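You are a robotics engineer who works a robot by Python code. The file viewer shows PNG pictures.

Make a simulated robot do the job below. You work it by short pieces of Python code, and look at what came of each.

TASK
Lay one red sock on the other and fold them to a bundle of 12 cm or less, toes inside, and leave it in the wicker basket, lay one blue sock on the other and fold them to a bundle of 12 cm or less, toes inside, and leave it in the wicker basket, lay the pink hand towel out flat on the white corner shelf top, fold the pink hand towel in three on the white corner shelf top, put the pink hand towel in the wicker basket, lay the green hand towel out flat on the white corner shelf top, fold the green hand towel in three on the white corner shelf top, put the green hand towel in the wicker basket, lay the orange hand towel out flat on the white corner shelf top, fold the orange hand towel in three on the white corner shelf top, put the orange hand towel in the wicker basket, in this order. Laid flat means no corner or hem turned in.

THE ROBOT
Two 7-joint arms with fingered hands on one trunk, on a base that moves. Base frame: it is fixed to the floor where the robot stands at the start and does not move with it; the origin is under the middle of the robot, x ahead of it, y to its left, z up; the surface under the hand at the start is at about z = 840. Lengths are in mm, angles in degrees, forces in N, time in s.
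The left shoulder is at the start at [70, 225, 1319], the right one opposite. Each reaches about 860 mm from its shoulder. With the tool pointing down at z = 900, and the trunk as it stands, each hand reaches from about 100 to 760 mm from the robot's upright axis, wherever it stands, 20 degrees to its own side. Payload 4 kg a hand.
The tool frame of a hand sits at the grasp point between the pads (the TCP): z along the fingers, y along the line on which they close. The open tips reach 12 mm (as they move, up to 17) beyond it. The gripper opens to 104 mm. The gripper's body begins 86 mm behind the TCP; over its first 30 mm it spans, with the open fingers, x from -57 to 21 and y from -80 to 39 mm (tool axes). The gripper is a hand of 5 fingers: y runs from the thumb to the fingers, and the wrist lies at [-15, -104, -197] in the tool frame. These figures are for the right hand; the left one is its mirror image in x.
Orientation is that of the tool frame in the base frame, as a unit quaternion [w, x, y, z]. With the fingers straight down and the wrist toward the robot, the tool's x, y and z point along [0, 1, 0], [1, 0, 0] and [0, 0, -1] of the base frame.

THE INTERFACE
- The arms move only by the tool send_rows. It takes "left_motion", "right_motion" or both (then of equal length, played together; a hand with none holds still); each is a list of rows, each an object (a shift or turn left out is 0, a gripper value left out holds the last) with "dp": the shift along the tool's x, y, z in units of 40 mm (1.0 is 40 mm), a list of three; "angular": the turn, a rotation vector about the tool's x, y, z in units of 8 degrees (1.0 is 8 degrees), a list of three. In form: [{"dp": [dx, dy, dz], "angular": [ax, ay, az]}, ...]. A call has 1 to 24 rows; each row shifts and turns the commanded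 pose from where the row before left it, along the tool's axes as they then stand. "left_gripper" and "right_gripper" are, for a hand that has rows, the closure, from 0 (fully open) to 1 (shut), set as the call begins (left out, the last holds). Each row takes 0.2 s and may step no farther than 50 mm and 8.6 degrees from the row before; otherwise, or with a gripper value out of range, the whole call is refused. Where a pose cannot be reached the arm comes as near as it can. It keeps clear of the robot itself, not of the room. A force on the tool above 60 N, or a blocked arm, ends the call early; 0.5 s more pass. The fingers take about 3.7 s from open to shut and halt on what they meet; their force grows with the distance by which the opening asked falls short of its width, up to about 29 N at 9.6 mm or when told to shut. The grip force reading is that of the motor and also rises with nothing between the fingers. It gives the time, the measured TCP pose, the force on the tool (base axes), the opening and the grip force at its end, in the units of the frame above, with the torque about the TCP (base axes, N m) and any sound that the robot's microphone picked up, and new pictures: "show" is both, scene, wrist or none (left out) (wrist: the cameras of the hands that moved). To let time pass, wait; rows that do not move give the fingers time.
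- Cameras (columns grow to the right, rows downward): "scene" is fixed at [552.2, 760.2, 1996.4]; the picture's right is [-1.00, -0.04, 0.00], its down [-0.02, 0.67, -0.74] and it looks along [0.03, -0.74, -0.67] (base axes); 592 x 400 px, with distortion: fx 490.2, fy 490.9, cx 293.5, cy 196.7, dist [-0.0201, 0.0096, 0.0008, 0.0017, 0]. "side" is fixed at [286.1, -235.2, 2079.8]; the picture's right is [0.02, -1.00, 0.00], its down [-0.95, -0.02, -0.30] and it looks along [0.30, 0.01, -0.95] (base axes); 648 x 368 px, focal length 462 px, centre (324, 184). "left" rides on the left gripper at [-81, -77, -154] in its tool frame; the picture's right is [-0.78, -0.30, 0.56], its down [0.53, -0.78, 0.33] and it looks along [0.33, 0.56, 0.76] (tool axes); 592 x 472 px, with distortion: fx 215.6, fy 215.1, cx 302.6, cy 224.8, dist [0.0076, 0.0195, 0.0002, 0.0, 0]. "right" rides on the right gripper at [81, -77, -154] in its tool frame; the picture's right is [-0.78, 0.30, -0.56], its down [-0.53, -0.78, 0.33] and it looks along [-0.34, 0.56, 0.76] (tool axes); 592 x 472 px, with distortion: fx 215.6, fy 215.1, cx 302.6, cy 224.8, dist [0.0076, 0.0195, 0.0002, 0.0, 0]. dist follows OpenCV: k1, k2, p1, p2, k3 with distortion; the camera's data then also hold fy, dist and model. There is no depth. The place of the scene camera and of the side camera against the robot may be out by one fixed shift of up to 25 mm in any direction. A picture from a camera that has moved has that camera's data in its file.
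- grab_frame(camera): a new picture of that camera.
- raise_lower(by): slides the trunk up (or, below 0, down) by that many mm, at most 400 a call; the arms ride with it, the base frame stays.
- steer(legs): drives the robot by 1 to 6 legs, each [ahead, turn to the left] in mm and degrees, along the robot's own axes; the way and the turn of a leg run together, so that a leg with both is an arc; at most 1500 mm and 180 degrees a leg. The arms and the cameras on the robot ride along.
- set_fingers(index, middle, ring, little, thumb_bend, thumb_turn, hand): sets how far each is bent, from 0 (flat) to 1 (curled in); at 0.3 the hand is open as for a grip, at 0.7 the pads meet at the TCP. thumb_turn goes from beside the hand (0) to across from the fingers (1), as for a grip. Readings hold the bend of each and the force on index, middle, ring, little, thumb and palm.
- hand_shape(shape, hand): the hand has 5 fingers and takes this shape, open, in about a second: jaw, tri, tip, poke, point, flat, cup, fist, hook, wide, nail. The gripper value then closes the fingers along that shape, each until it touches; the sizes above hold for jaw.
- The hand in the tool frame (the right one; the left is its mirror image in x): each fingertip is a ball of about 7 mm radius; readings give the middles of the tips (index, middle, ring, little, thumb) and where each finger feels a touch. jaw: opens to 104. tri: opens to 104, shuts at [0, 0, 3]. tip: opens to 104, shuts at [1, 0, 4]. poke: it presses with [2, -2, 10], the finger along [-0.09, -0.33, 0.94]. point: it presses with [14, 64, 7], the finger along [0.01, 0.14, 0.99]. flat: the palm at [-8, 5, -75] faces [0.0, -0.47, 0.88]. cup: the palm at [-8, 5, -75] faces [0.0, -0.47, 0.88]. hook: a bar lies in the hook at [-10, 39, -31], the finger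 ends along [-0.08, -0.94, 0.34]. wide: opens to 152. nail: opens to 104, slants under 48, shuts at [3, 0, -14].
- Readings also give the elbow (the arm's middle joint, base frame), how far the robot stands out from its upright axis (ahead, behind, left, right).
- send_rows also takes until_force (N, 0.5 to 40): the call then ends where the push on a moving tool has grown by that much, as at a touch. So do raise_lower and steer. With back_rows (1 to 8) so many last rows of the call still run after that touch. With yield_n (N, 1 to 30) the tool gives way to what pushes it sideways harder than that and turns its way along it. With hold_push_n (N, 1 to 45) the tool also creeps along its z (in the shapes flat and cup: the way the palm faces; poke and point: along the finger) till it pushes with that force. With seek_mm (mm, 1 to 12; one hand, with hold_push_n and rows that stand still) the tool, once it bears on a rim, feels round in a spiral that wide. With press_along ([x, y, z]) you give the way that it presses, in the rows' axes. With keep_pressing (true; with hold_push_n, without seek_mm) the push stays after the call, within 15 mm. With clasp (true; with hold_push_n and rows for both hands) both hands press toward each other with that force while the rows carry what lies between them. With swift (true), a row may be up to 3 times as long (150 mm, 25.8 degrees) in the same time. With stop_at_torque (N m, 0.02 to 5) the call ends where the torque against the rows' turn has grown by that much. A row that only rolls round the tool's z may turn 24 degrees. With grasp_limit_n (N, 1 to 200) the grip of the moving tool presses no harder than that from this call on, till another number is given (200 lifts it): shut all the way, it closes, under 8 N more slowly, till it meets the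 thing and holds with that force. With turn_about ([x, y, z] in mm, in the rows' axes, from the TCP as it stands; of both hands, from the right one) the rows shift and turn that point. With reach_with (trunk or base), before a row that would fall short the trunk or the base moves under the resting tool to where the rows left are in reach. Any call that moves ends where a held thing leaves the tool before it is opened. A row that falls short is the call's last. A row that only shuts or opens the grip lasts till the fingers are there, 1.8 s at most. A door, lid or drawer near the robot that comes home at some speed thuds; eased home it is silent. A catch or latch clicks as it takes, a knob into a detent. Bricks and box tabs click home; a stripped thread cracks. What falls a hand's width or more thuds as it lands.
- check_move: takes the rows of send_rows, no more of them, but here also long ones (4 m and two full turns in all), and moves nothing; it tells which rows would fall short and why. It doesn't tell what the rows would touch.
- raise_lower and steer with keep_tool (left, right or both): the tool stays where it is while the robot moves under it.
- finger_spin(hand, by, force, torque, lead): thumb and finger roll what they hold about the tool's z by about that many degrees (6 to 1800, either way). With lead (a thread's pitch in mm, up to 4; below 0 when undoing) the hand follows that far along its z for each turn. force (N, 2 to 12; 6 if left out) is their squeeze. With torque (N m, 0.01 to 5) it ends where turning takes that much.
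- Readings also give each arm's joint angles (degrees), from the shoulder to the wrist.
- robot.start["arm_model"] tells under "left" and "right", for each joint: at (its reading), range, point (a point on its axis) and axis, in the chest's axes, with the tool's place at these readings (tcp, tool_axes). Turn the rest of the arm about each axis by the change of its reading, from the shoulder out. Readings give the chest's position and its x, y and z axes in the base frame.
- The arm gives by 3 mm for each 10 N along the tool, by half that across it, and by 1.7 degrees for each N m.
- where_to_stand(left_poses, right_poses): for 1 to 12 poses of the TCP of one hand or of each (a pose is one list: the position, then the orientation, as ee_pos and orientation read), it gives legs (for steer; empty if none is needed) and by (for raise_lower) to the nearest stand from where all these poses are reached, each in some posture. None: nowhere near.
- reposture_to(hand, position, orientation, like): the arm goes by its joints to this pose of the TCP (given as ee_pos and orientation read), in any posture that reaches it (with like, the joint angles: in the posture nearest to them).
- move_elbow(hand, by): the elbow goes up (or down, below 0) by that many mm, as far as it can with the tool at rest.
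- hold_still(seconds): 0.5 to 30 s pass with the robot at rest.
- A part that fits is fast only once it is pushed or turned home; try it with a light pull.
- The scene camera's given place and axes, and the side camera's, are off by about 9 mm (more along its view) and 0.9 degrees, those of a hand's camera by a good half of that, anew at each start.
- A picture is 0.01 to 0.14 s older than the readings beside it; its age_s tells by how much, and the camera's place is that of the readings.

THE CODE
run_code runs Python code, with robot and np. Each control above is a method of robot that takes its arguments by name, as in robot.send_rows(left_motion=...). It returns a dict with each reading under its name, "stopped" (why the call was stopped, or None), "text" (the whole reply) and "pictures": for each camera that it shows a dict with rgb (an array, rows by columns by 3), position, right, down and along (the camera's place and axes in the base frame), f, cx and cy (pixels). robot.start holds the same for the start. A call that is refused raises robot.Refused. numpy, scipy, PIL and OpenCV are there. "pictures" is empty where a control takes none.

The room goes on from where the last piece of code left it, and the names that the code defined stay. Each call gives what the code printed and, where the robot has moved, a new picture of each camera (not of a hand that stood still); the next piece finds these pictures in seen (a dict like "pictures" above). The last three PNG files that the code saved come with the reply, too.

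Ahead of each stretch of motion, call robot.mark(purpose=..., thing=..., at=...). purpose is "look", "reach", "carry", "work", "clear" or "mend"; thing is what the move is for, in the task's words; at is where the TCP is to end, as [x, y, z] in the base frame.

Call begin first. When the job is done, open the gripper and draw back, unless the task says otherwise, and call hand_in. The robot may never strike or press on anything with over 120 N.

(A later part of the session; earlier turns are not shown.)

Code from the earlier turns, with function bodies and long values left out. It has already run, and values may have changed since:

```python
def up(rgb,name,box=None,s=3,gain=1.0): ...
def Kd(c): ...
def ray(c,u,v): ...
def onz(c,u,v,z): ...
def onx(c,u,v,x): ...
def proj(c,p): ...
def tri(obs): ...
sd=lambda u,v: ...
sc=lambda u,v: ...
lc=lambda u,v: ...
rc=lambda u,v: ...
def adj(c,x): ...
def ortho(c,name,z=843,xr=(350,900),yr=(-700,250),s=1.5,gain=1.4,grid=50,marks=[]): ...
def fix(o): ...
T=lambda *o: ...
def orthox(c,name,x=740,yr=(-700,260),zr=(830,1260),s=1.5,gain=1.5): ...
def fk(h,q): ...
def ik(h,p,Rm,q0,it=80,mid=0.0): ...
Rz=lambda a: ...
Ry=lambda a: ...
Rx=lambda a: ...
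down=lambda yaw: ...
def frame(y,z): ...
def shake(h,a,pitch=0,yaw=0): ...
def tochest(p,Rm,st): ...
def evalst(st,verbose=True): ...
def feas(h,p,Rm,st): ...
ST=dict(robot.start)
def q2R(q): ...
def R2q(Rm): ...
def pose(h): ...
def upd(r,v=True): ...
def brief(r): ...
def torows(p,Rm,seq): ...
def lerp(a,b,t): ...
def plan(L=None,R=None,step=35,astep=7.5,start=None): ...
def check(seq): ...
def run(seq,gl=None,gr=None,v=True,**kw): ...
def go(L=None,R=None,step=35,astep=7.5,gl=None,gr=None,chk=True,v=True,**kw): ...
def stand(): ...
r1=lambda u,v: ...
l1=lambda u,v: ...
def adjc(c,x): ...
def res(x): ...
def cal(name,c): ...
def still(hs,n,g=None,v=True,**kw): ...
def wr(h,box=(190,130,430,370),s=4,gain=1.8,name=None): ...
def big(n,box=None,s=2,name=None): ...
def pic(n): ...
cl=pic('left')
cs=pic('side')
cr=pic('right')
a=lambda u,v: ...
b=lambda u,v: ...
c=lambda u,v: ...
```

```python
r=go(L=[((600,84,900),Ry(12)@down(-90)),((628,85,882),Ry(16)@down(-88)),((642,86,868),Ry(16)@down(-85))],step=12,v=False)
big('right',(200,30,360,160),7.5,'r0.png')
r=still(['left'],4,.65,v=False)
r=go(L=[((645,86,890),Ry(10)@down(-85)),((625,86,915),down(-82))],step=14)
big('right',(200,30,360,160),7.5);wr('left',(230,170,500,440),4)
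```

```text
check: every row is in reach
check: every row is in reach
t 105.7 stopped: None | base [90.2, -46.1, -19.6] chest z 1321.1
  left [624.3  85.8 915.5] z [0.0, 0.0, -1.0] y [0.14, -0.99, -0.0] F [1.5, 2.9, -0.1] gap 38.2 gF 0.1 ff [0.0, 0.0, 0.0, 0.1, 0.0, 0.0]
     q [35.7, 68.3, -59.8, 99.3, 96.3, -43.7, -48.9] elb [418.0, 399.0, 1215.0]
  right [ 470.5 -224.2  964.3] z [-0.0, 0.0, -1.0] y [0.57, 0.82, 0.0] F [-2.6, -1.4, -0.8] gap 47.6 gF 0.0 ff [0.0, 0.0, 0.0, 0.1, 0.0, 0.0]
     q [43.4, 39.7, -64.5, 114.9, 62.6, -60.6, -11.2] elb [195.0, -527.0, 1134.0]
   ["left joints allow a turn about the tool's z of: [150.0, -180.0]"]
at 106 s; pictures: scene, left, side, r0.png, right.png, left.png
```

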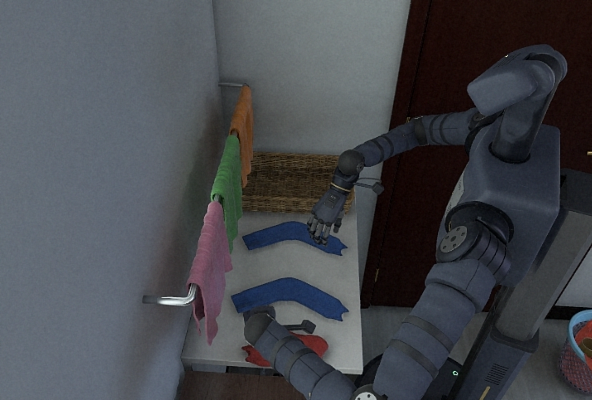

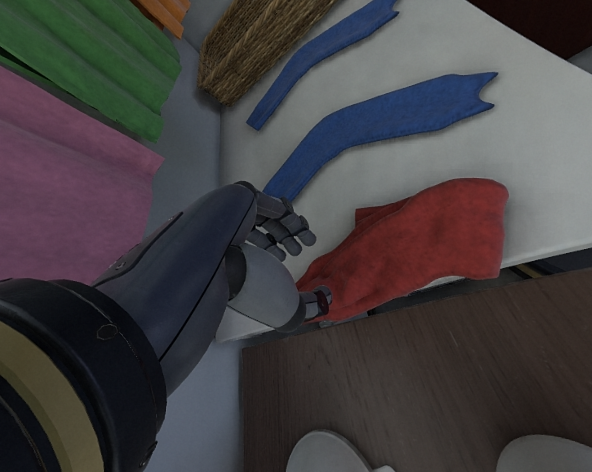

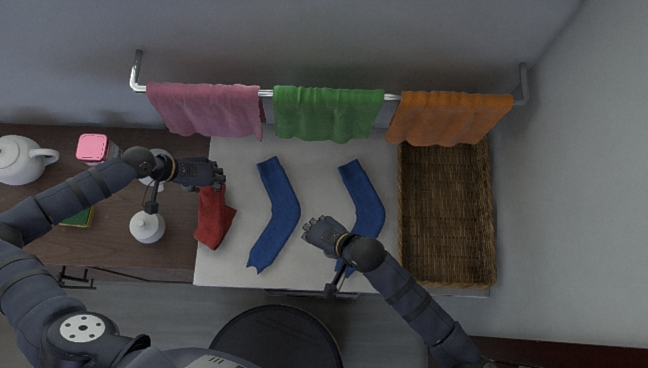

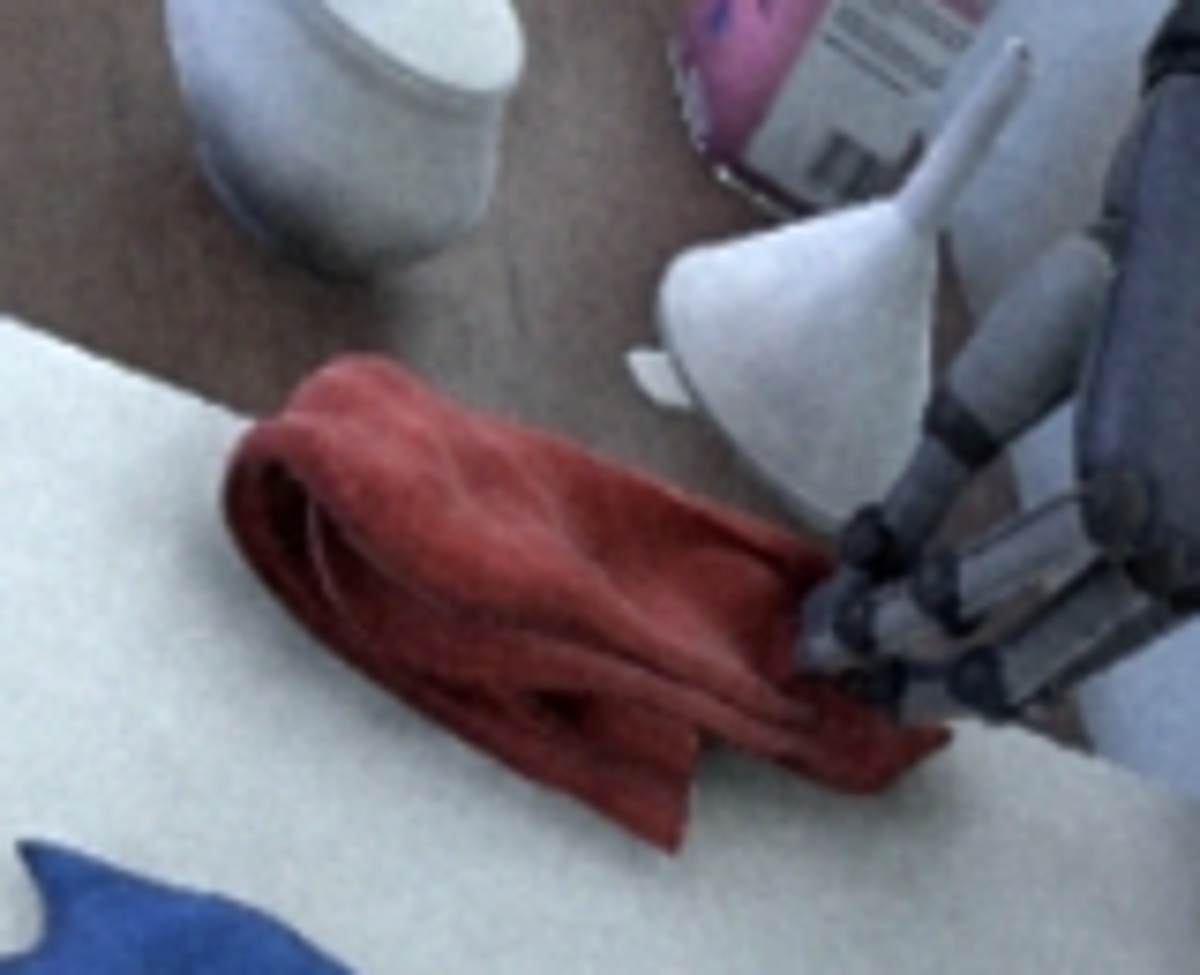

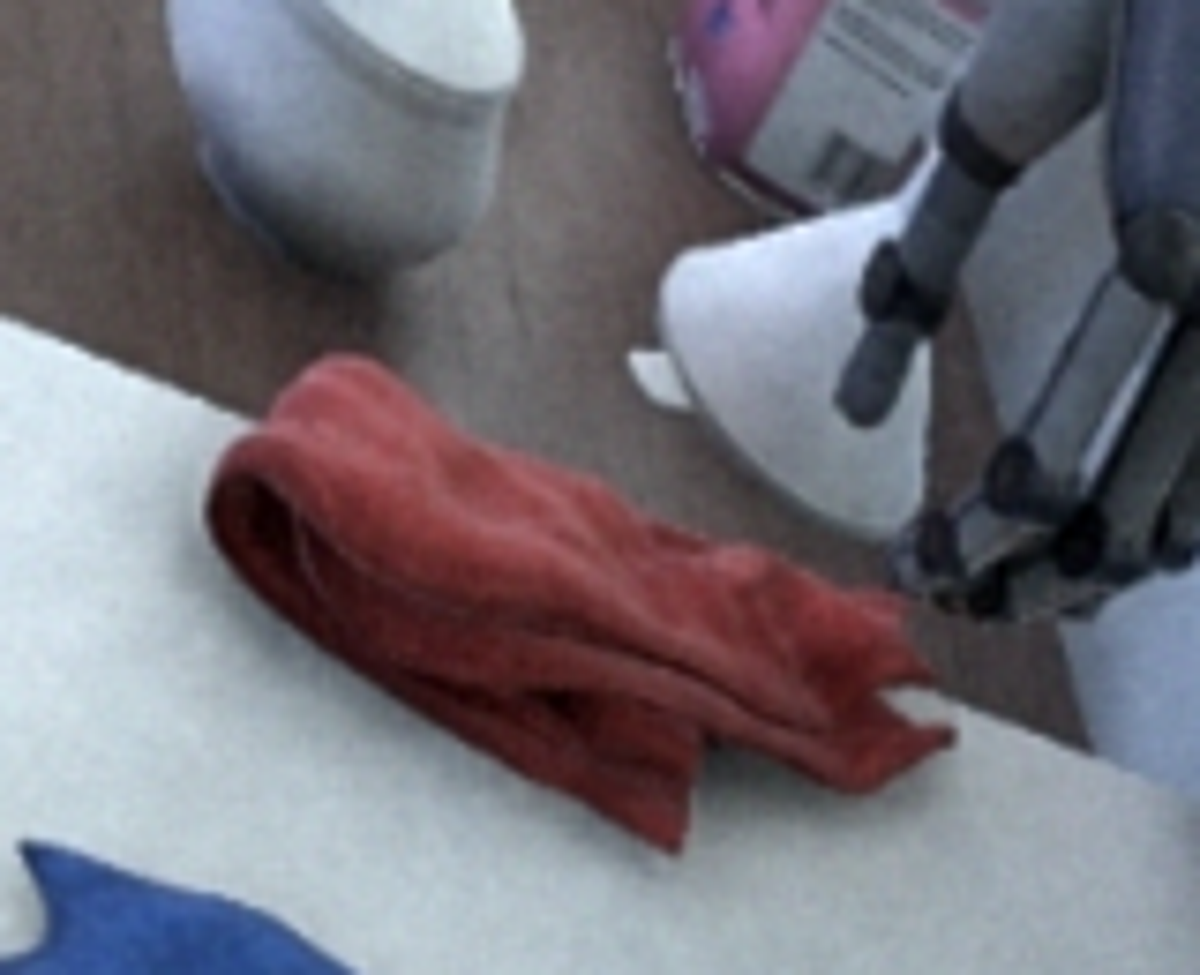

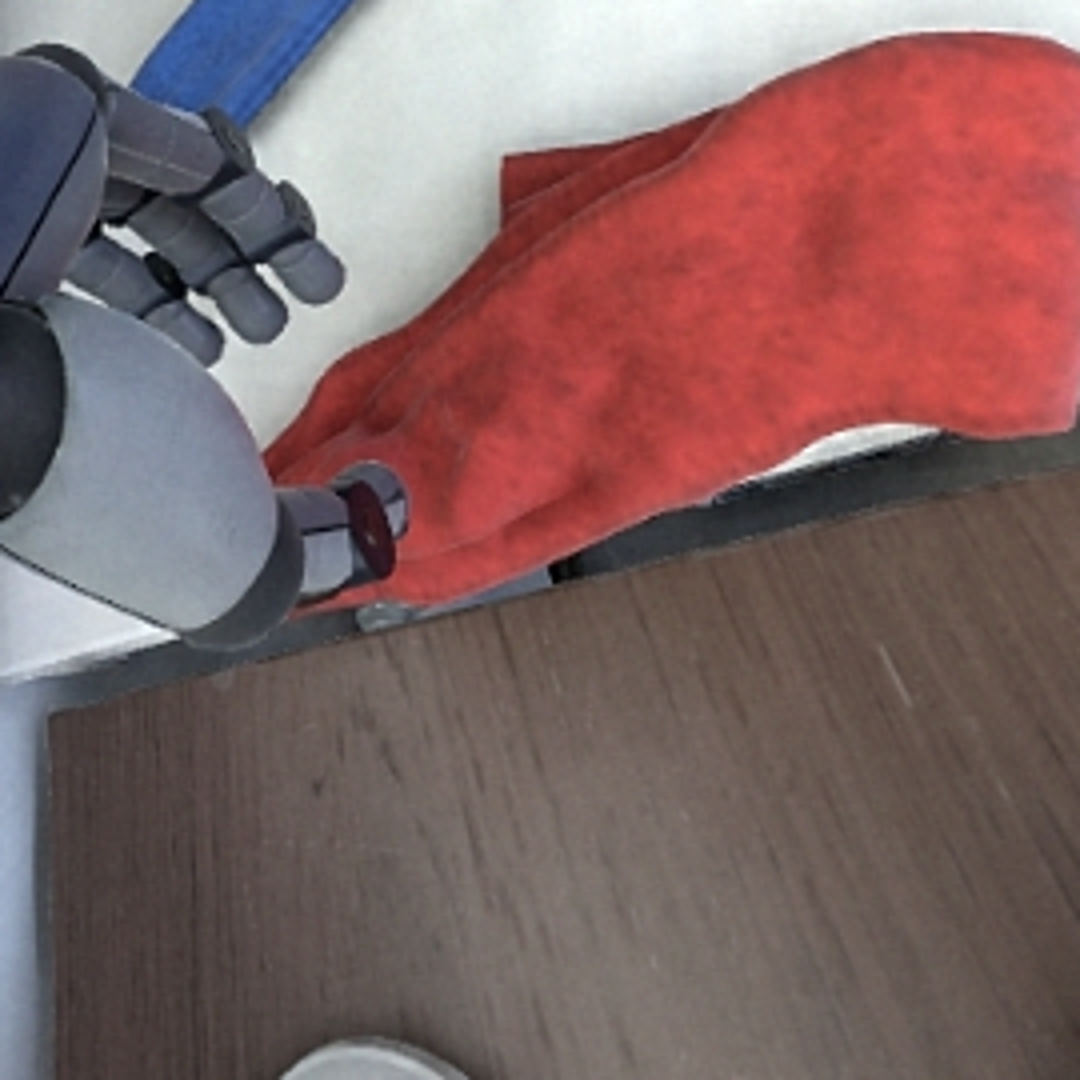

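```python
ortho(pic('left'),'o1.png',z=848,xr=(540,720),yr=(0,170),s=5,gain=1.8,grid=20)
ortho(pic('right'),'o2.png',z=848,xr=(540,720),yr=(0,170),s=5,gain=2,grid=20);
```

```text
at 106 s; pictures: o1.png, o2.png
```

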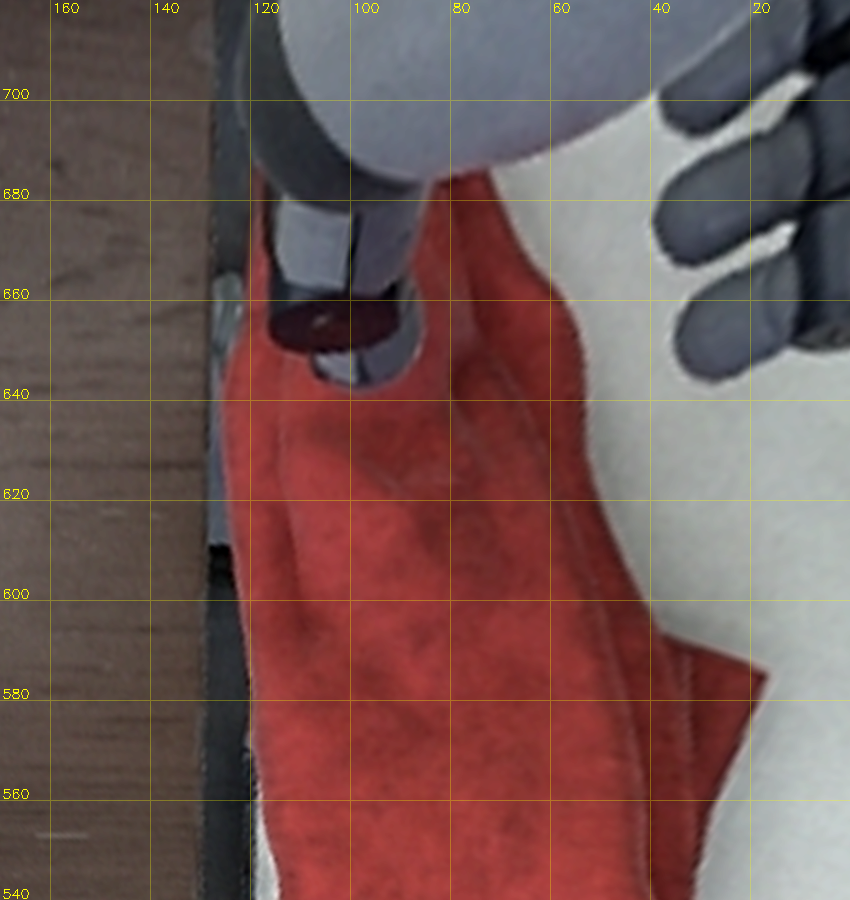

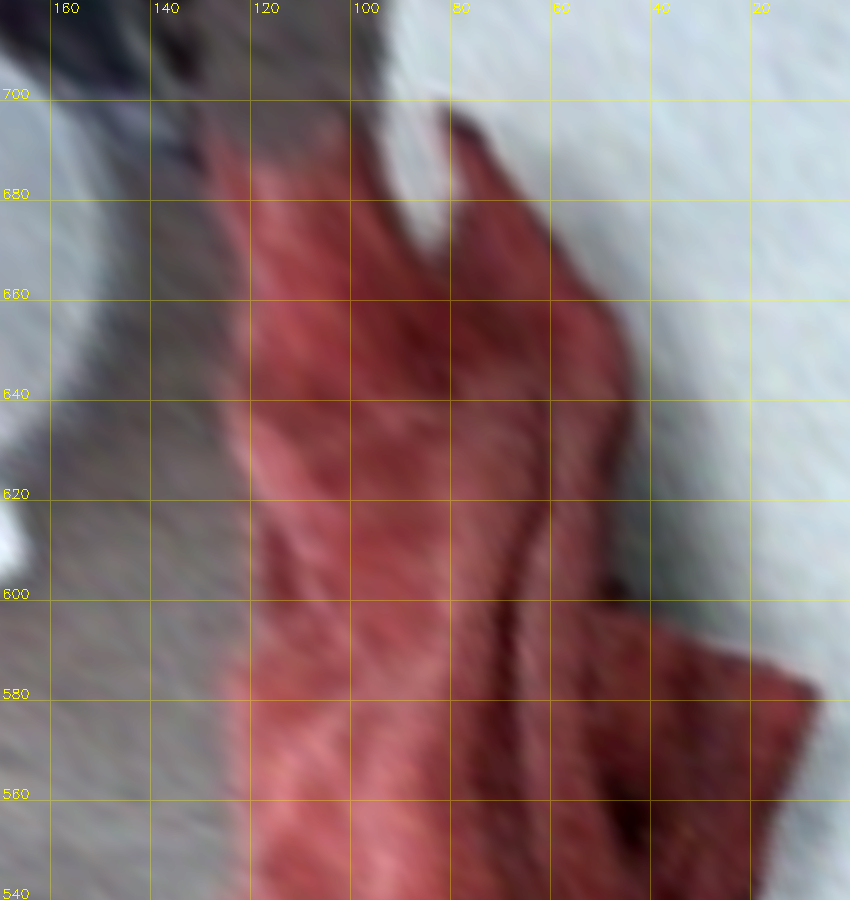

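```python
def pinch(hs,n=10,f=6,nc=9,v=False):
    for k in range(3):
        r=still(hs,n if k==0 else 5,None,v=False,hold_push_n=f)
        if min(np.dot(ST[h+'_contact_force'],-pose(h)[1][:,2]) for h in hs)>f*.55: break
    print('pressed',[(pose(h)[0].tolist(),ST[h+'_contact_force']) for h in hs])
    r=still(hs,nc,1.0,v=v,hold_push_n=f)
    print('shut',[(ST[h+'_fingertips'][0],ST[h+'_fingertips'][1],ST[h+'_fingertips'][4]) for h in hs])
    return r
robot.mark(purpose='mend',thing='red socks',at=[520,40,870])
r=go(L=[((648,83,868),down(-86))],step=16,gl=.7,v=False)
pinch(['left'])
r=go(L=[((646,80,890),None),((625,62,980),None)],step=[12,25])
big('right',(160,0,400,170),5);wr('left')
```

```text
check: every row is in reach
pressed [([648.4, 82.6, 854.8], [2.2, -0.1, 4.7])]
shut [([-7.0, 4.8, 5.5], [12.4, 4.8, 4.7], [1.1, -8.3, 3.6])]
check: every row is in reach
t 116.0 stopped: None | base [90.2, -46.1, -19.6] chest z 1321.1
  left [624.2  62.6 979.2] z [-0.0, 0.0, -1.0] y [0.07, -1.0, -0.0] F [2.8, 1.0, -0.5] gap 0.0 gF 28.5 ff [0.1, 0.0, 0.0, 0.0, 0.0, 0.0]
     q [40.8, 68.3, -55.6, 104.4, 96.0, -53.2, -44.2] elb [427.0, 396.0, 1225.0]
  right [ 470.6 -224.3  964.3] z [-0.0, 0.0, -1.0] y [0.57, 0.82, 0.0] F [-2.7, -0.5, -0.2] gap 47.6 gF 0.0 ff [0.0, 0.1, 0.0, 0.1, 0.0, 0.1]
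     q [43.4, 39.7, -64.5, 114.9, 62.6, -60.6, -11.2] elb [195.0, -527.0, 1134.0]
   ["left joints allow a turn about the tool's z of: [150.0, -180.0]"]
at 116 s; pictures: scene, left, side, right.png, left.png
```

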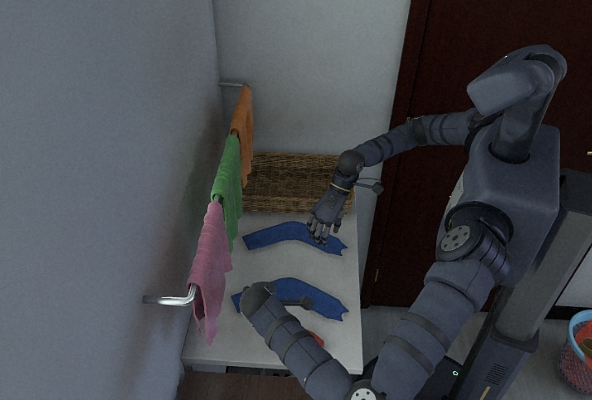

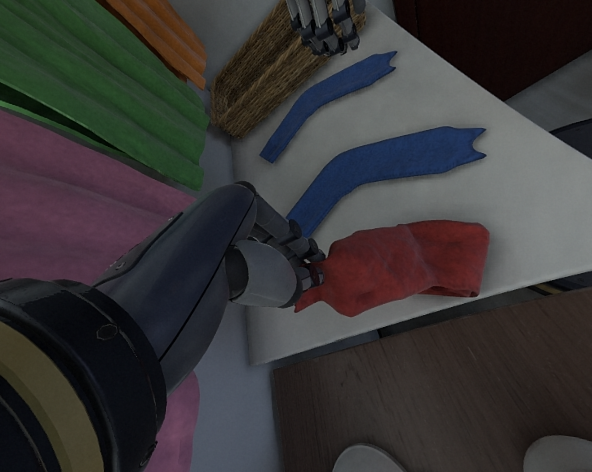

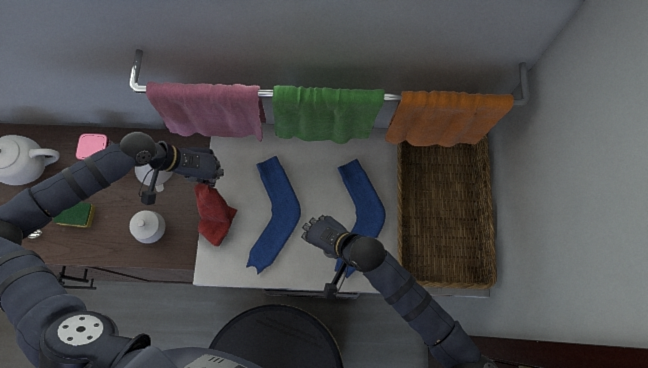

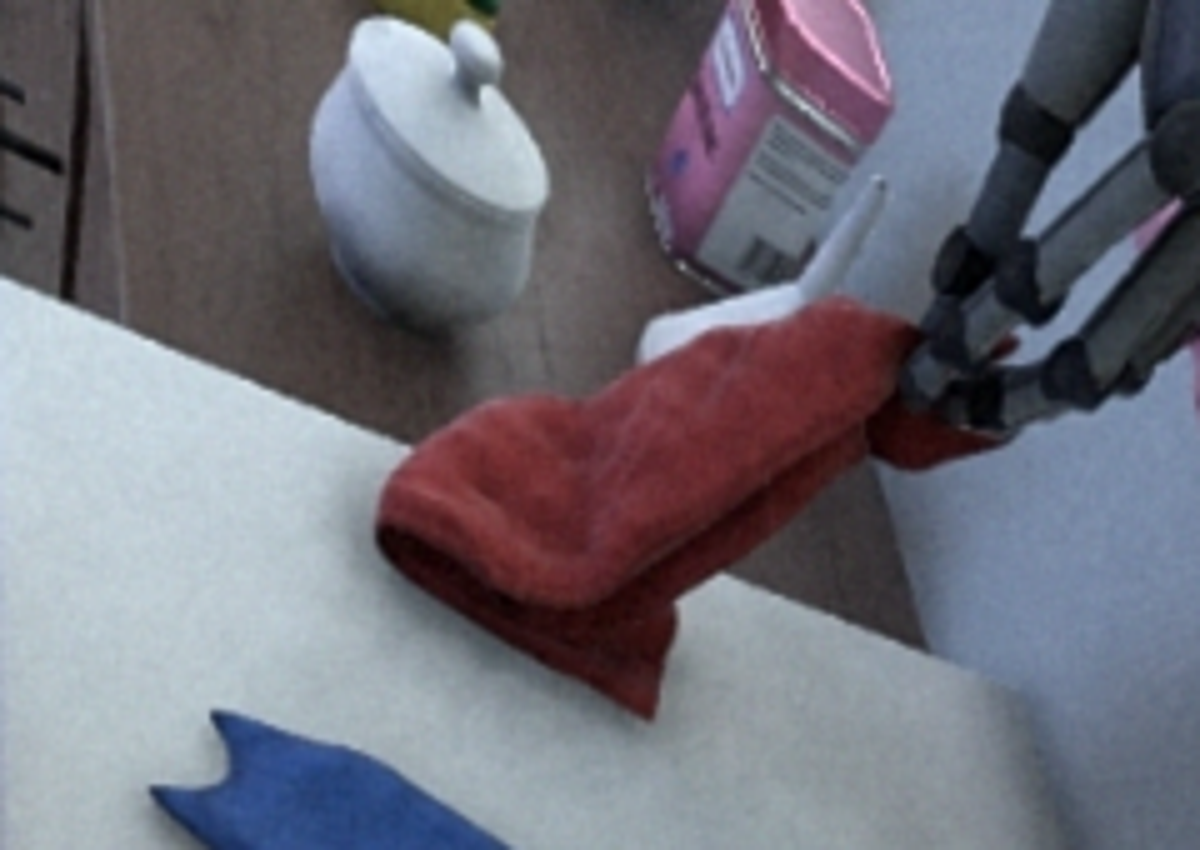

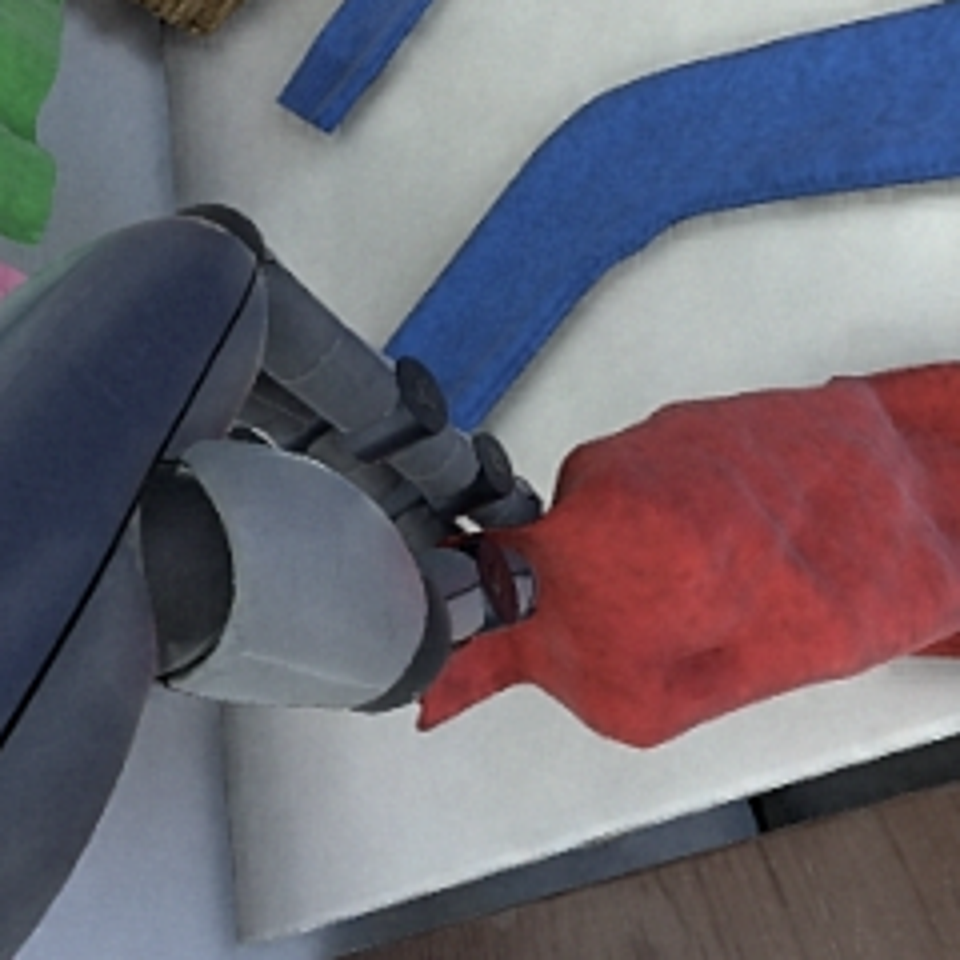

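```python
r=go(L=[((610,48,1090),Ry(-15)@down(-88)),((635,45,1150),Ry(-25)@down(-90)),((660,45,1165),Ry(-28)@down(-90))],step=[25,20,14])
big('right',(200,0,480,220),4.2);big('left',(230,150,480,400),4)
```

```text
check: every row is in reach
t 119.4 stopped: None | base [90.2, -46.1, -19.6] chest z 1320.7
  left [ 661.4   45.3 1164.4] z [0.47, -0.0, -0.88] y [-0.0, -1.0, 0.0] F [0.3, 0.4, -1.4] gap 0.0 gF 29.6 ff [0.0, 0.0, 0.0, 0.0, 0.1, 0.0]
     q [56.4, 74.3, -47.0, 121.1, 84.3, -58.1, -36.3] elb [427.0, 410.0, 1275.0]
  right [ 470.9 -224.2  964.2] z [-0.0, 0.0, -1.0] y [0.57, 0.82, -0.0] F [-2.3, -0.3, 0.2] gap 47.6 gF 0.2 ff [0.0, 0.0, 0.0, 0.0, 0.0, 0.1]
     q [43.5, 39.8, -64.5, 115.0, 62.6, -60.7, -11.2] elb [195.0, -527.0, 1134.0]
   ["left joints allow a turn about the tool's z of: [180.0, -110.0]"]
at 121 s; pictures: scene, left, side, right.png, left.png
```

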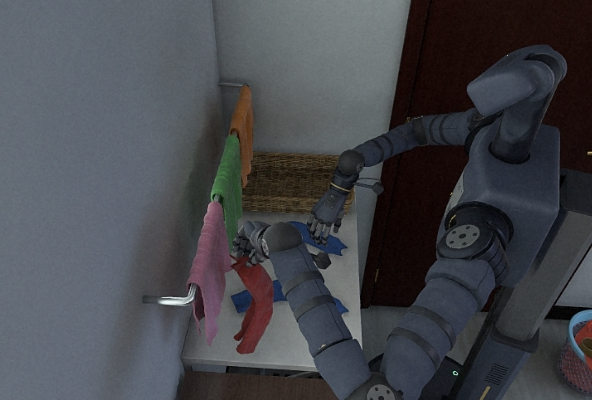

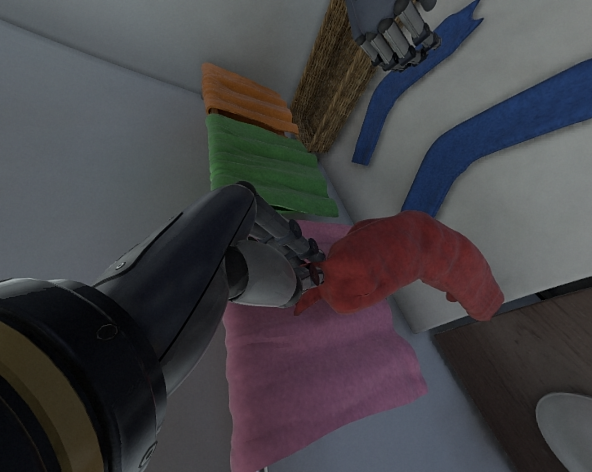

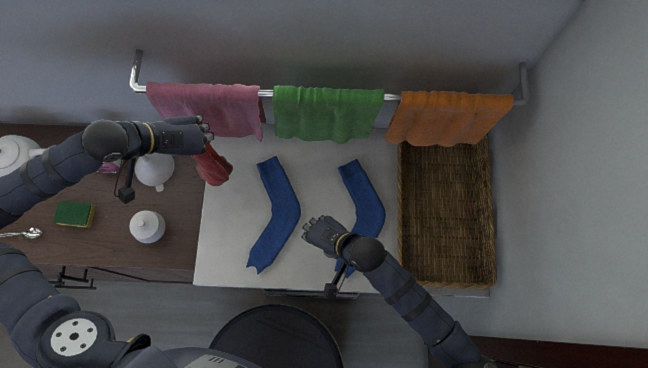

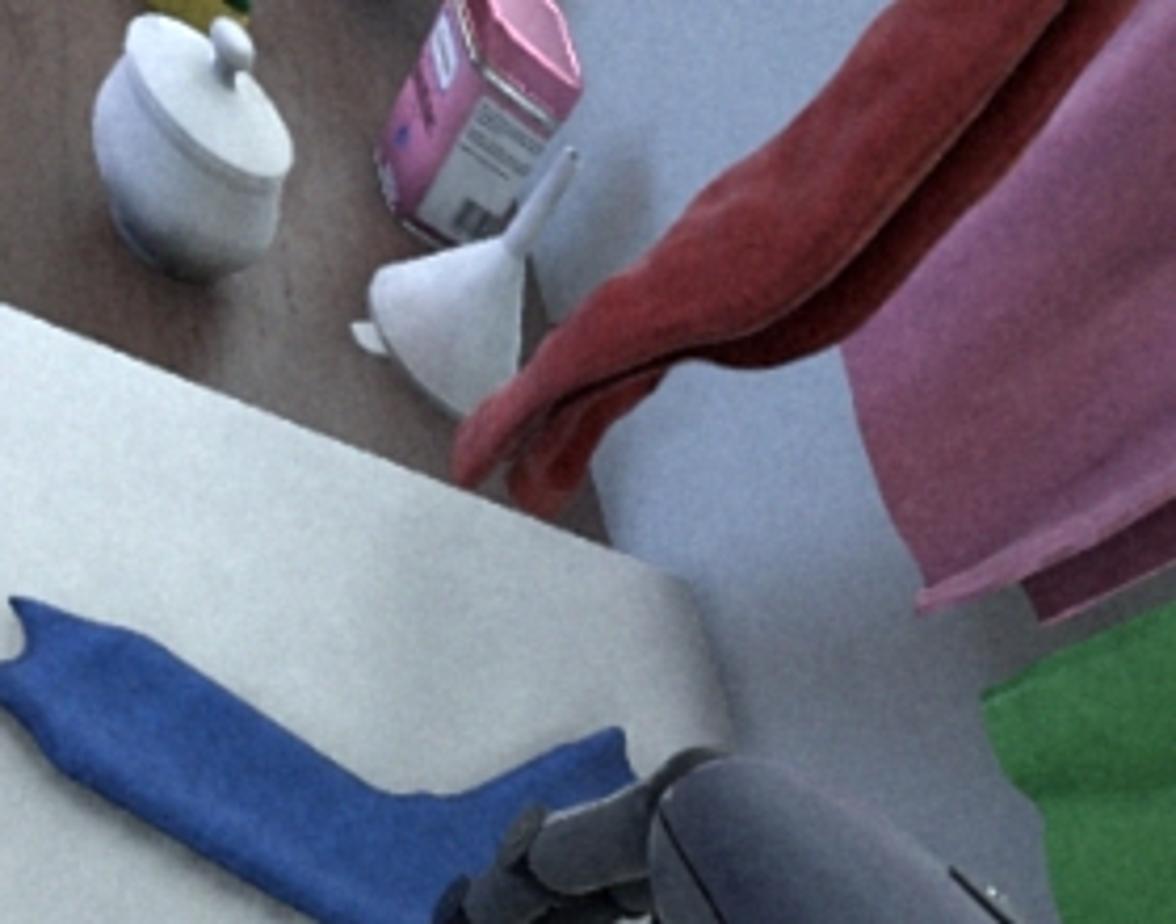

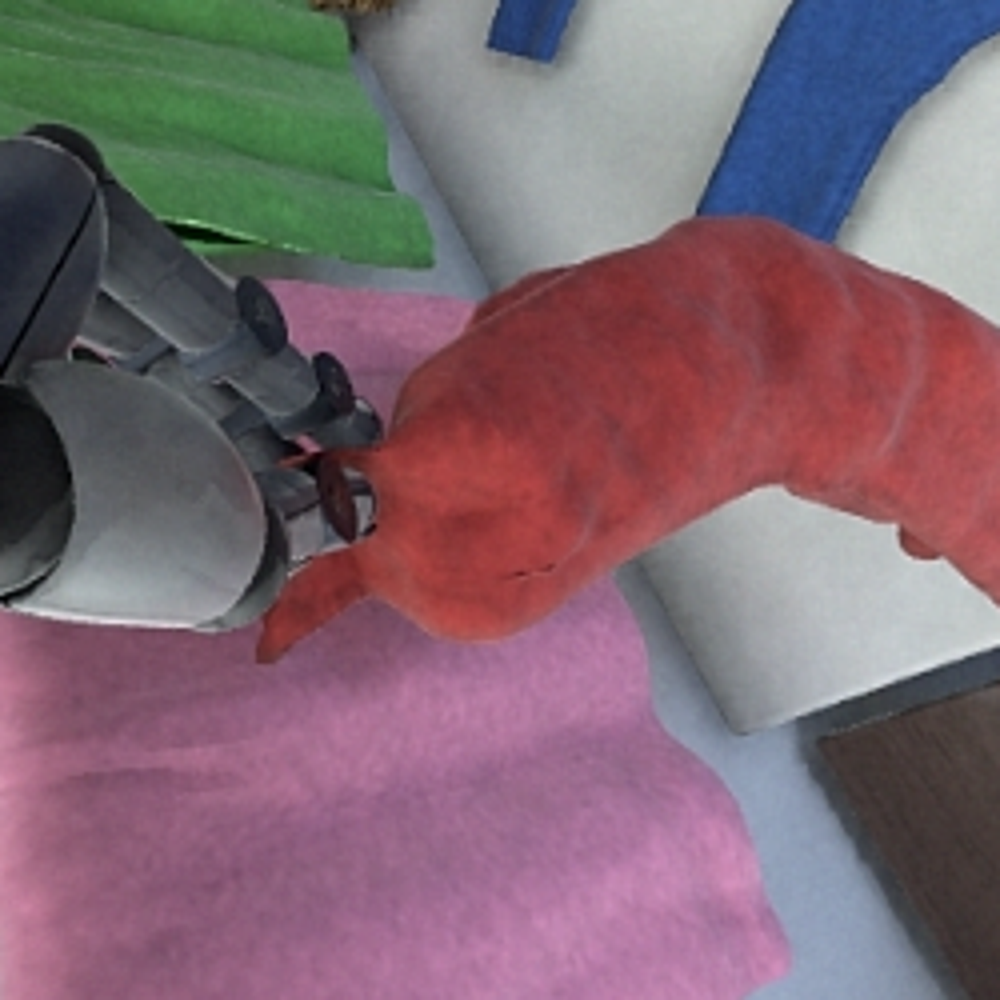

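```python
cl=pic('left');cr=pic('right');cc=pic('scene');cs=pic('side')
print(tri([(cr,310.7,115.5),(cc,245,352)]),tri([(cr,327,121),(cc,236,338)]),tri([(cr,310.7,115.5),(cl,492,317)]))
print('heel',tri([(cr,378,80),(cl,412,211)]))
big('scene',(200,230,300,370),8);big('left',(380,190,530,340),7)
```

```text
(array([674.7,  98.2, 847.5]), [15.1, 15.1]) (array([699.4,  73.4, 868.8]), [16.4, 16.4]) (array([702.1, 131.4, 821.5]), [14.5, 14.5])
heel (array([ 627.3,   -0.7, 1013.8]), [1.9, 1.9])
at 125 s; pictures: scene.png, left.png
```

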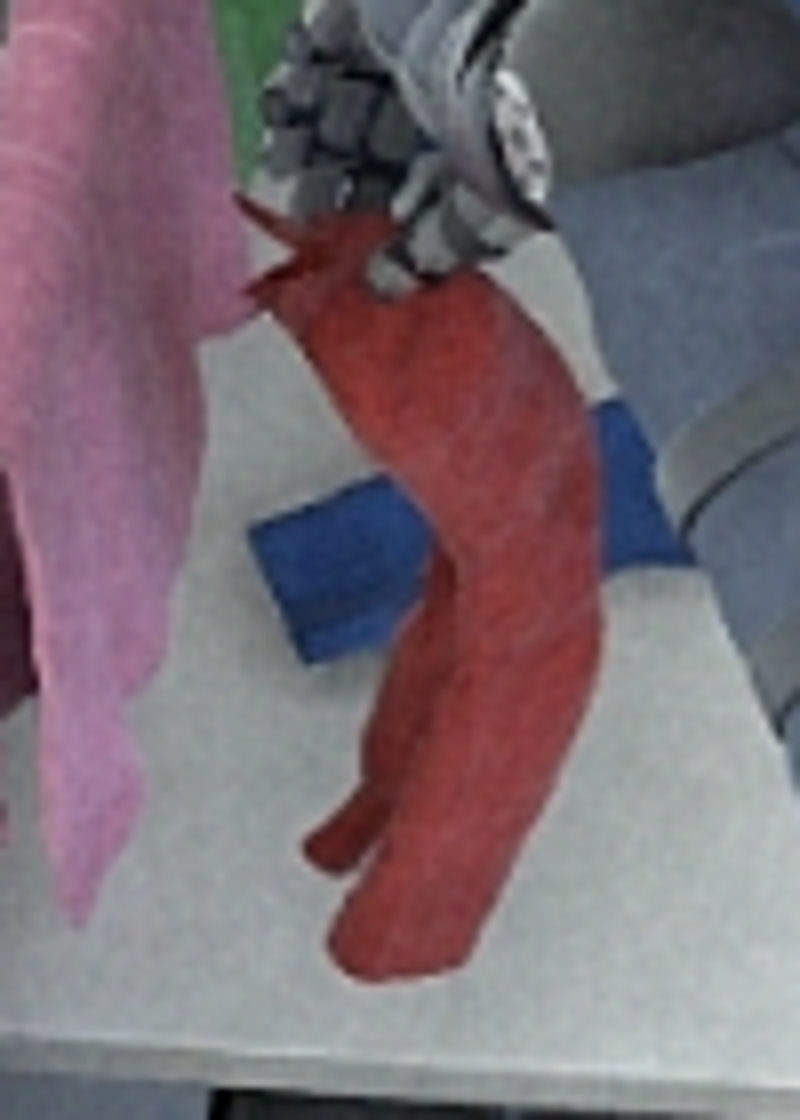

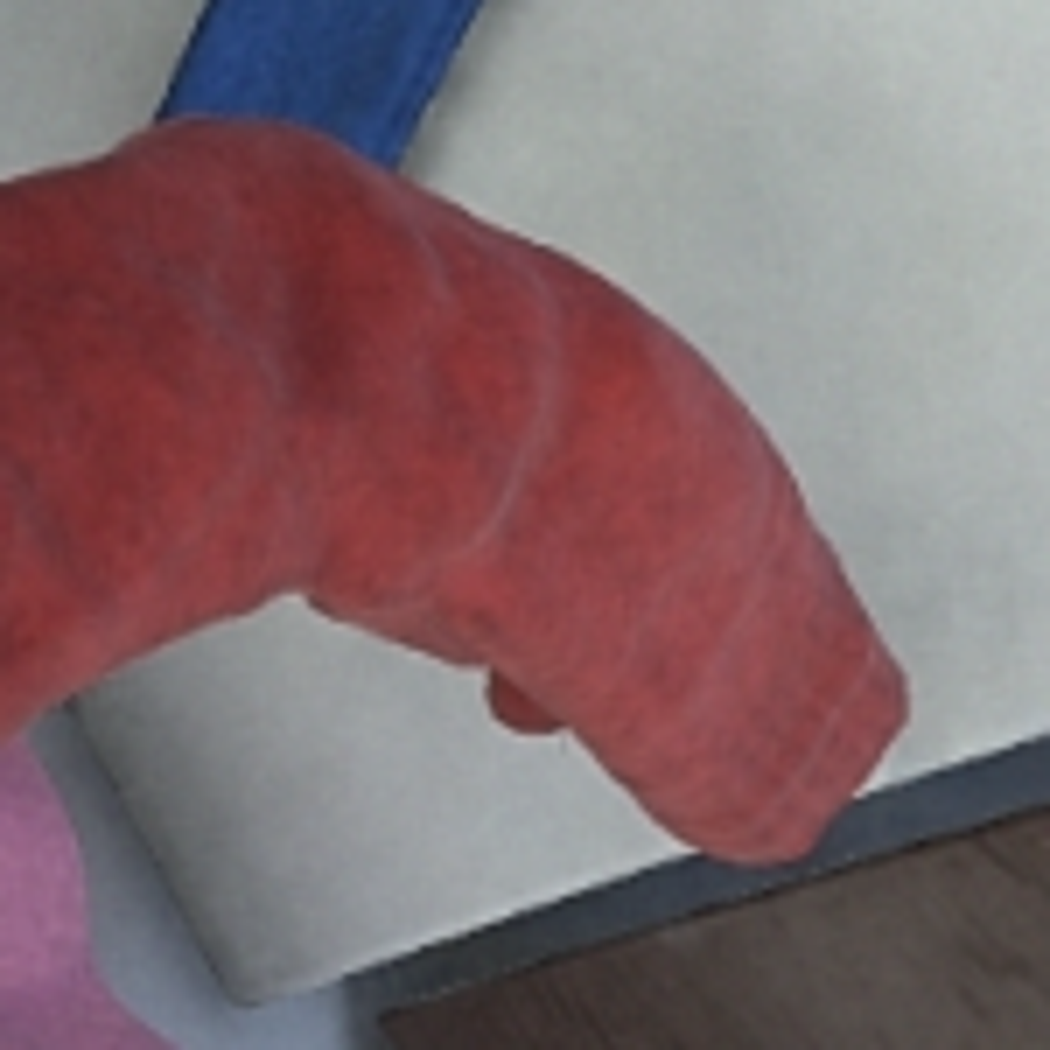

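```python
r=go(L=[((668,28,1160),None)],step=6,v=False)
r=upd(robot.hold_still(seconds=1.5),False)
cl=pic('left');cr=pic('right');big('right',(230,20,430,180),5,'r0.png')
r=go(L=[((655,26,1135),Ry(-28)@down(-90)),((615,22,1085),Ry(-28)@down(-92)),((545,20,1015),Ry(-28)@down(-96))],step=[10,14,16])
big('right',(160,0,400,200),5);big('side',(170,140,310,300),6)
```

```text
check: every row is in reach
check: every row is in reach
t 131.3 stopped: None | base [90.2, -46.1, -19.6] chest z 1320.7
  left [ 544.7   19.6 1015.2] z [0.47, 0.0, -0.88] y [-0.09, -0.99, -0.05] F [1.4, 1.5, -1.6] gap 0.0 gF 28.8 ff [0.0, 0.0, 0.0, 0.0, 0.1, 0.0]
     q [33.9, 75.1, -58.1, 137.5, 47.4, -44.0, -17.9] elb [400.0, 420.0, 1243.0]
  right [ 470.8 -224.2  964.3] z [-0.0, 0.0, -1.0] y [0.57, 0.82, 0.0] F [-2.1, -0.2, 0.1] gap 47.6 gF 0.0 ff [0.0, 0.0, 0.0, 0.0, 0.0, 0.1]
     q [43.5, 39.8, -64.5, 115.0, 62.7, -60.7, -11.2] elb [195.0, -527.0, 1134.0]
   ["left joints allow a turn about the tool's z of: [230.0, -40.0]"]
at 132 s; pictures: scene, left, side, r0.png, right.png, side.png
```

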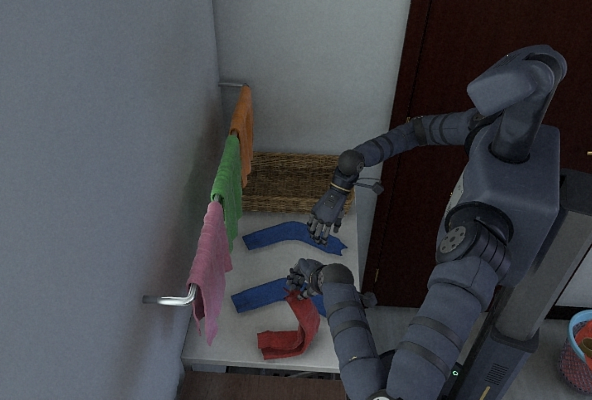

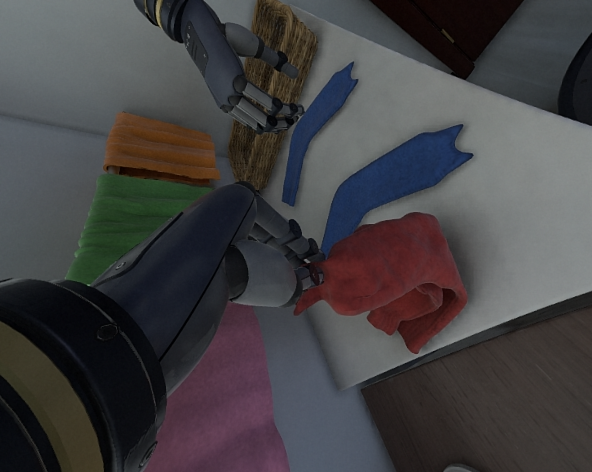

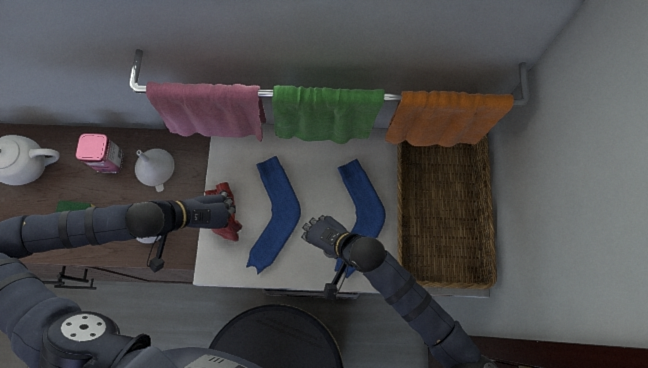

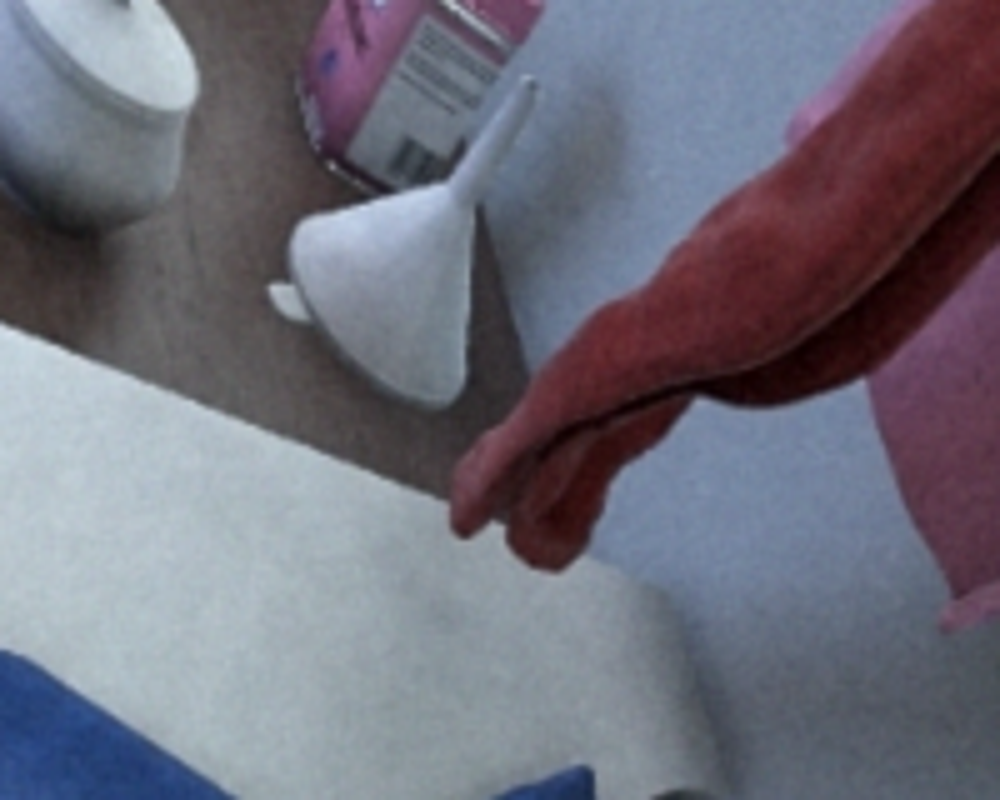

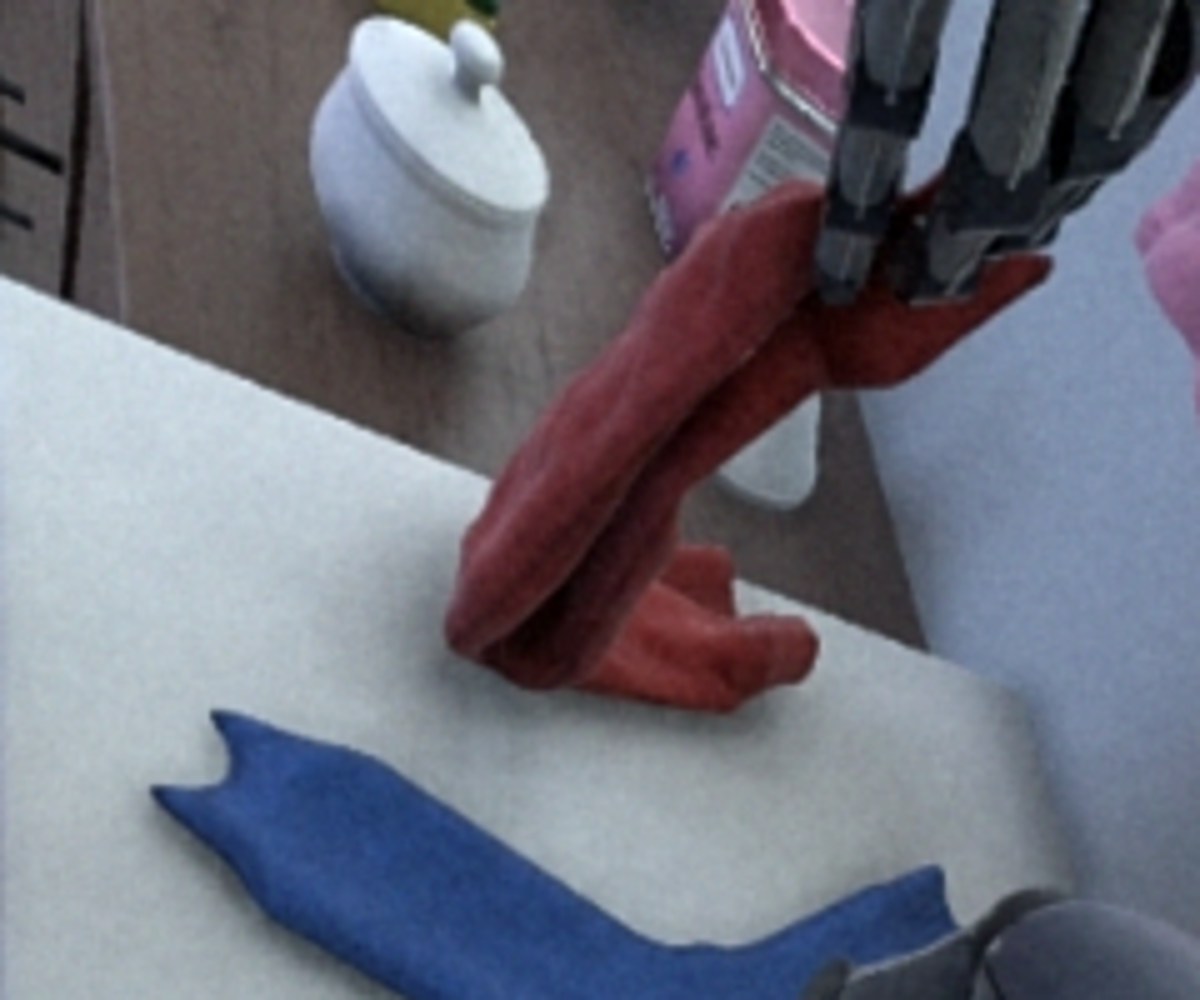

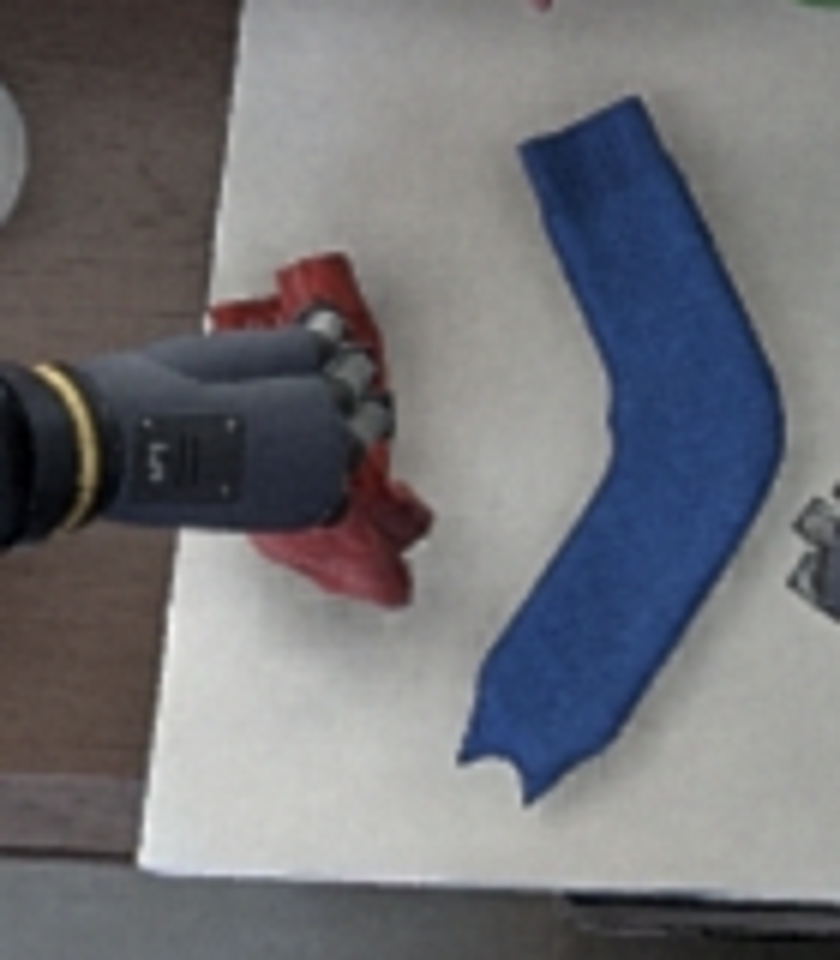

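```python
r=go(L=[((480,24,975),Ry(-12)@down(-100)),((440,36,935),Ry(0)@down(-108))],step=15)
big('right',(140,10,380,210),5,'r0.png');big('scene',(240,270,360,375),8);wr('left',(230,170,500,440),4)
```

```text
check: every row is in reach
t 134.5 stopped: None | base [90.2, -46.1, -19.6] chest z 1320.7
  left [440.3  36.2 934.7] z [0.0, -0.0, -1.0] y [-0.31, -0.95, 0.0] F [1.0, 0.4, 1.6] gap 0.0 gF 29.0 ff [0.1, 0.0, 0.1, 0.0, 0.0, 0.0]
     q [30.6, 72.6, -66.0, 128.3, 82.7, -44.8, -45.8] elb [399.0, 415.0, 1225.0]
  right [ 471.  -224.2  964.2] z [-0.0, 0.0, -1.0] y [0.57, 0.82, -0.0] F [-2.1, -0.2, 0.1] gap 47.6 gF 0.1 ff [0.0, 0.1, 0.1, 0.1, 0.0, 0.0]
     q [43.5, 39.8, -64.5, 115.0, 62.6, -60.7, -11.2] elb [195.0, -527.0, 1134.0]
   ["left joints allow a turn about the tool's z of: [220.0, -60.0]"]
at 135 s; pictures: scene, left, side, r0.png, scene.png, left.png
```

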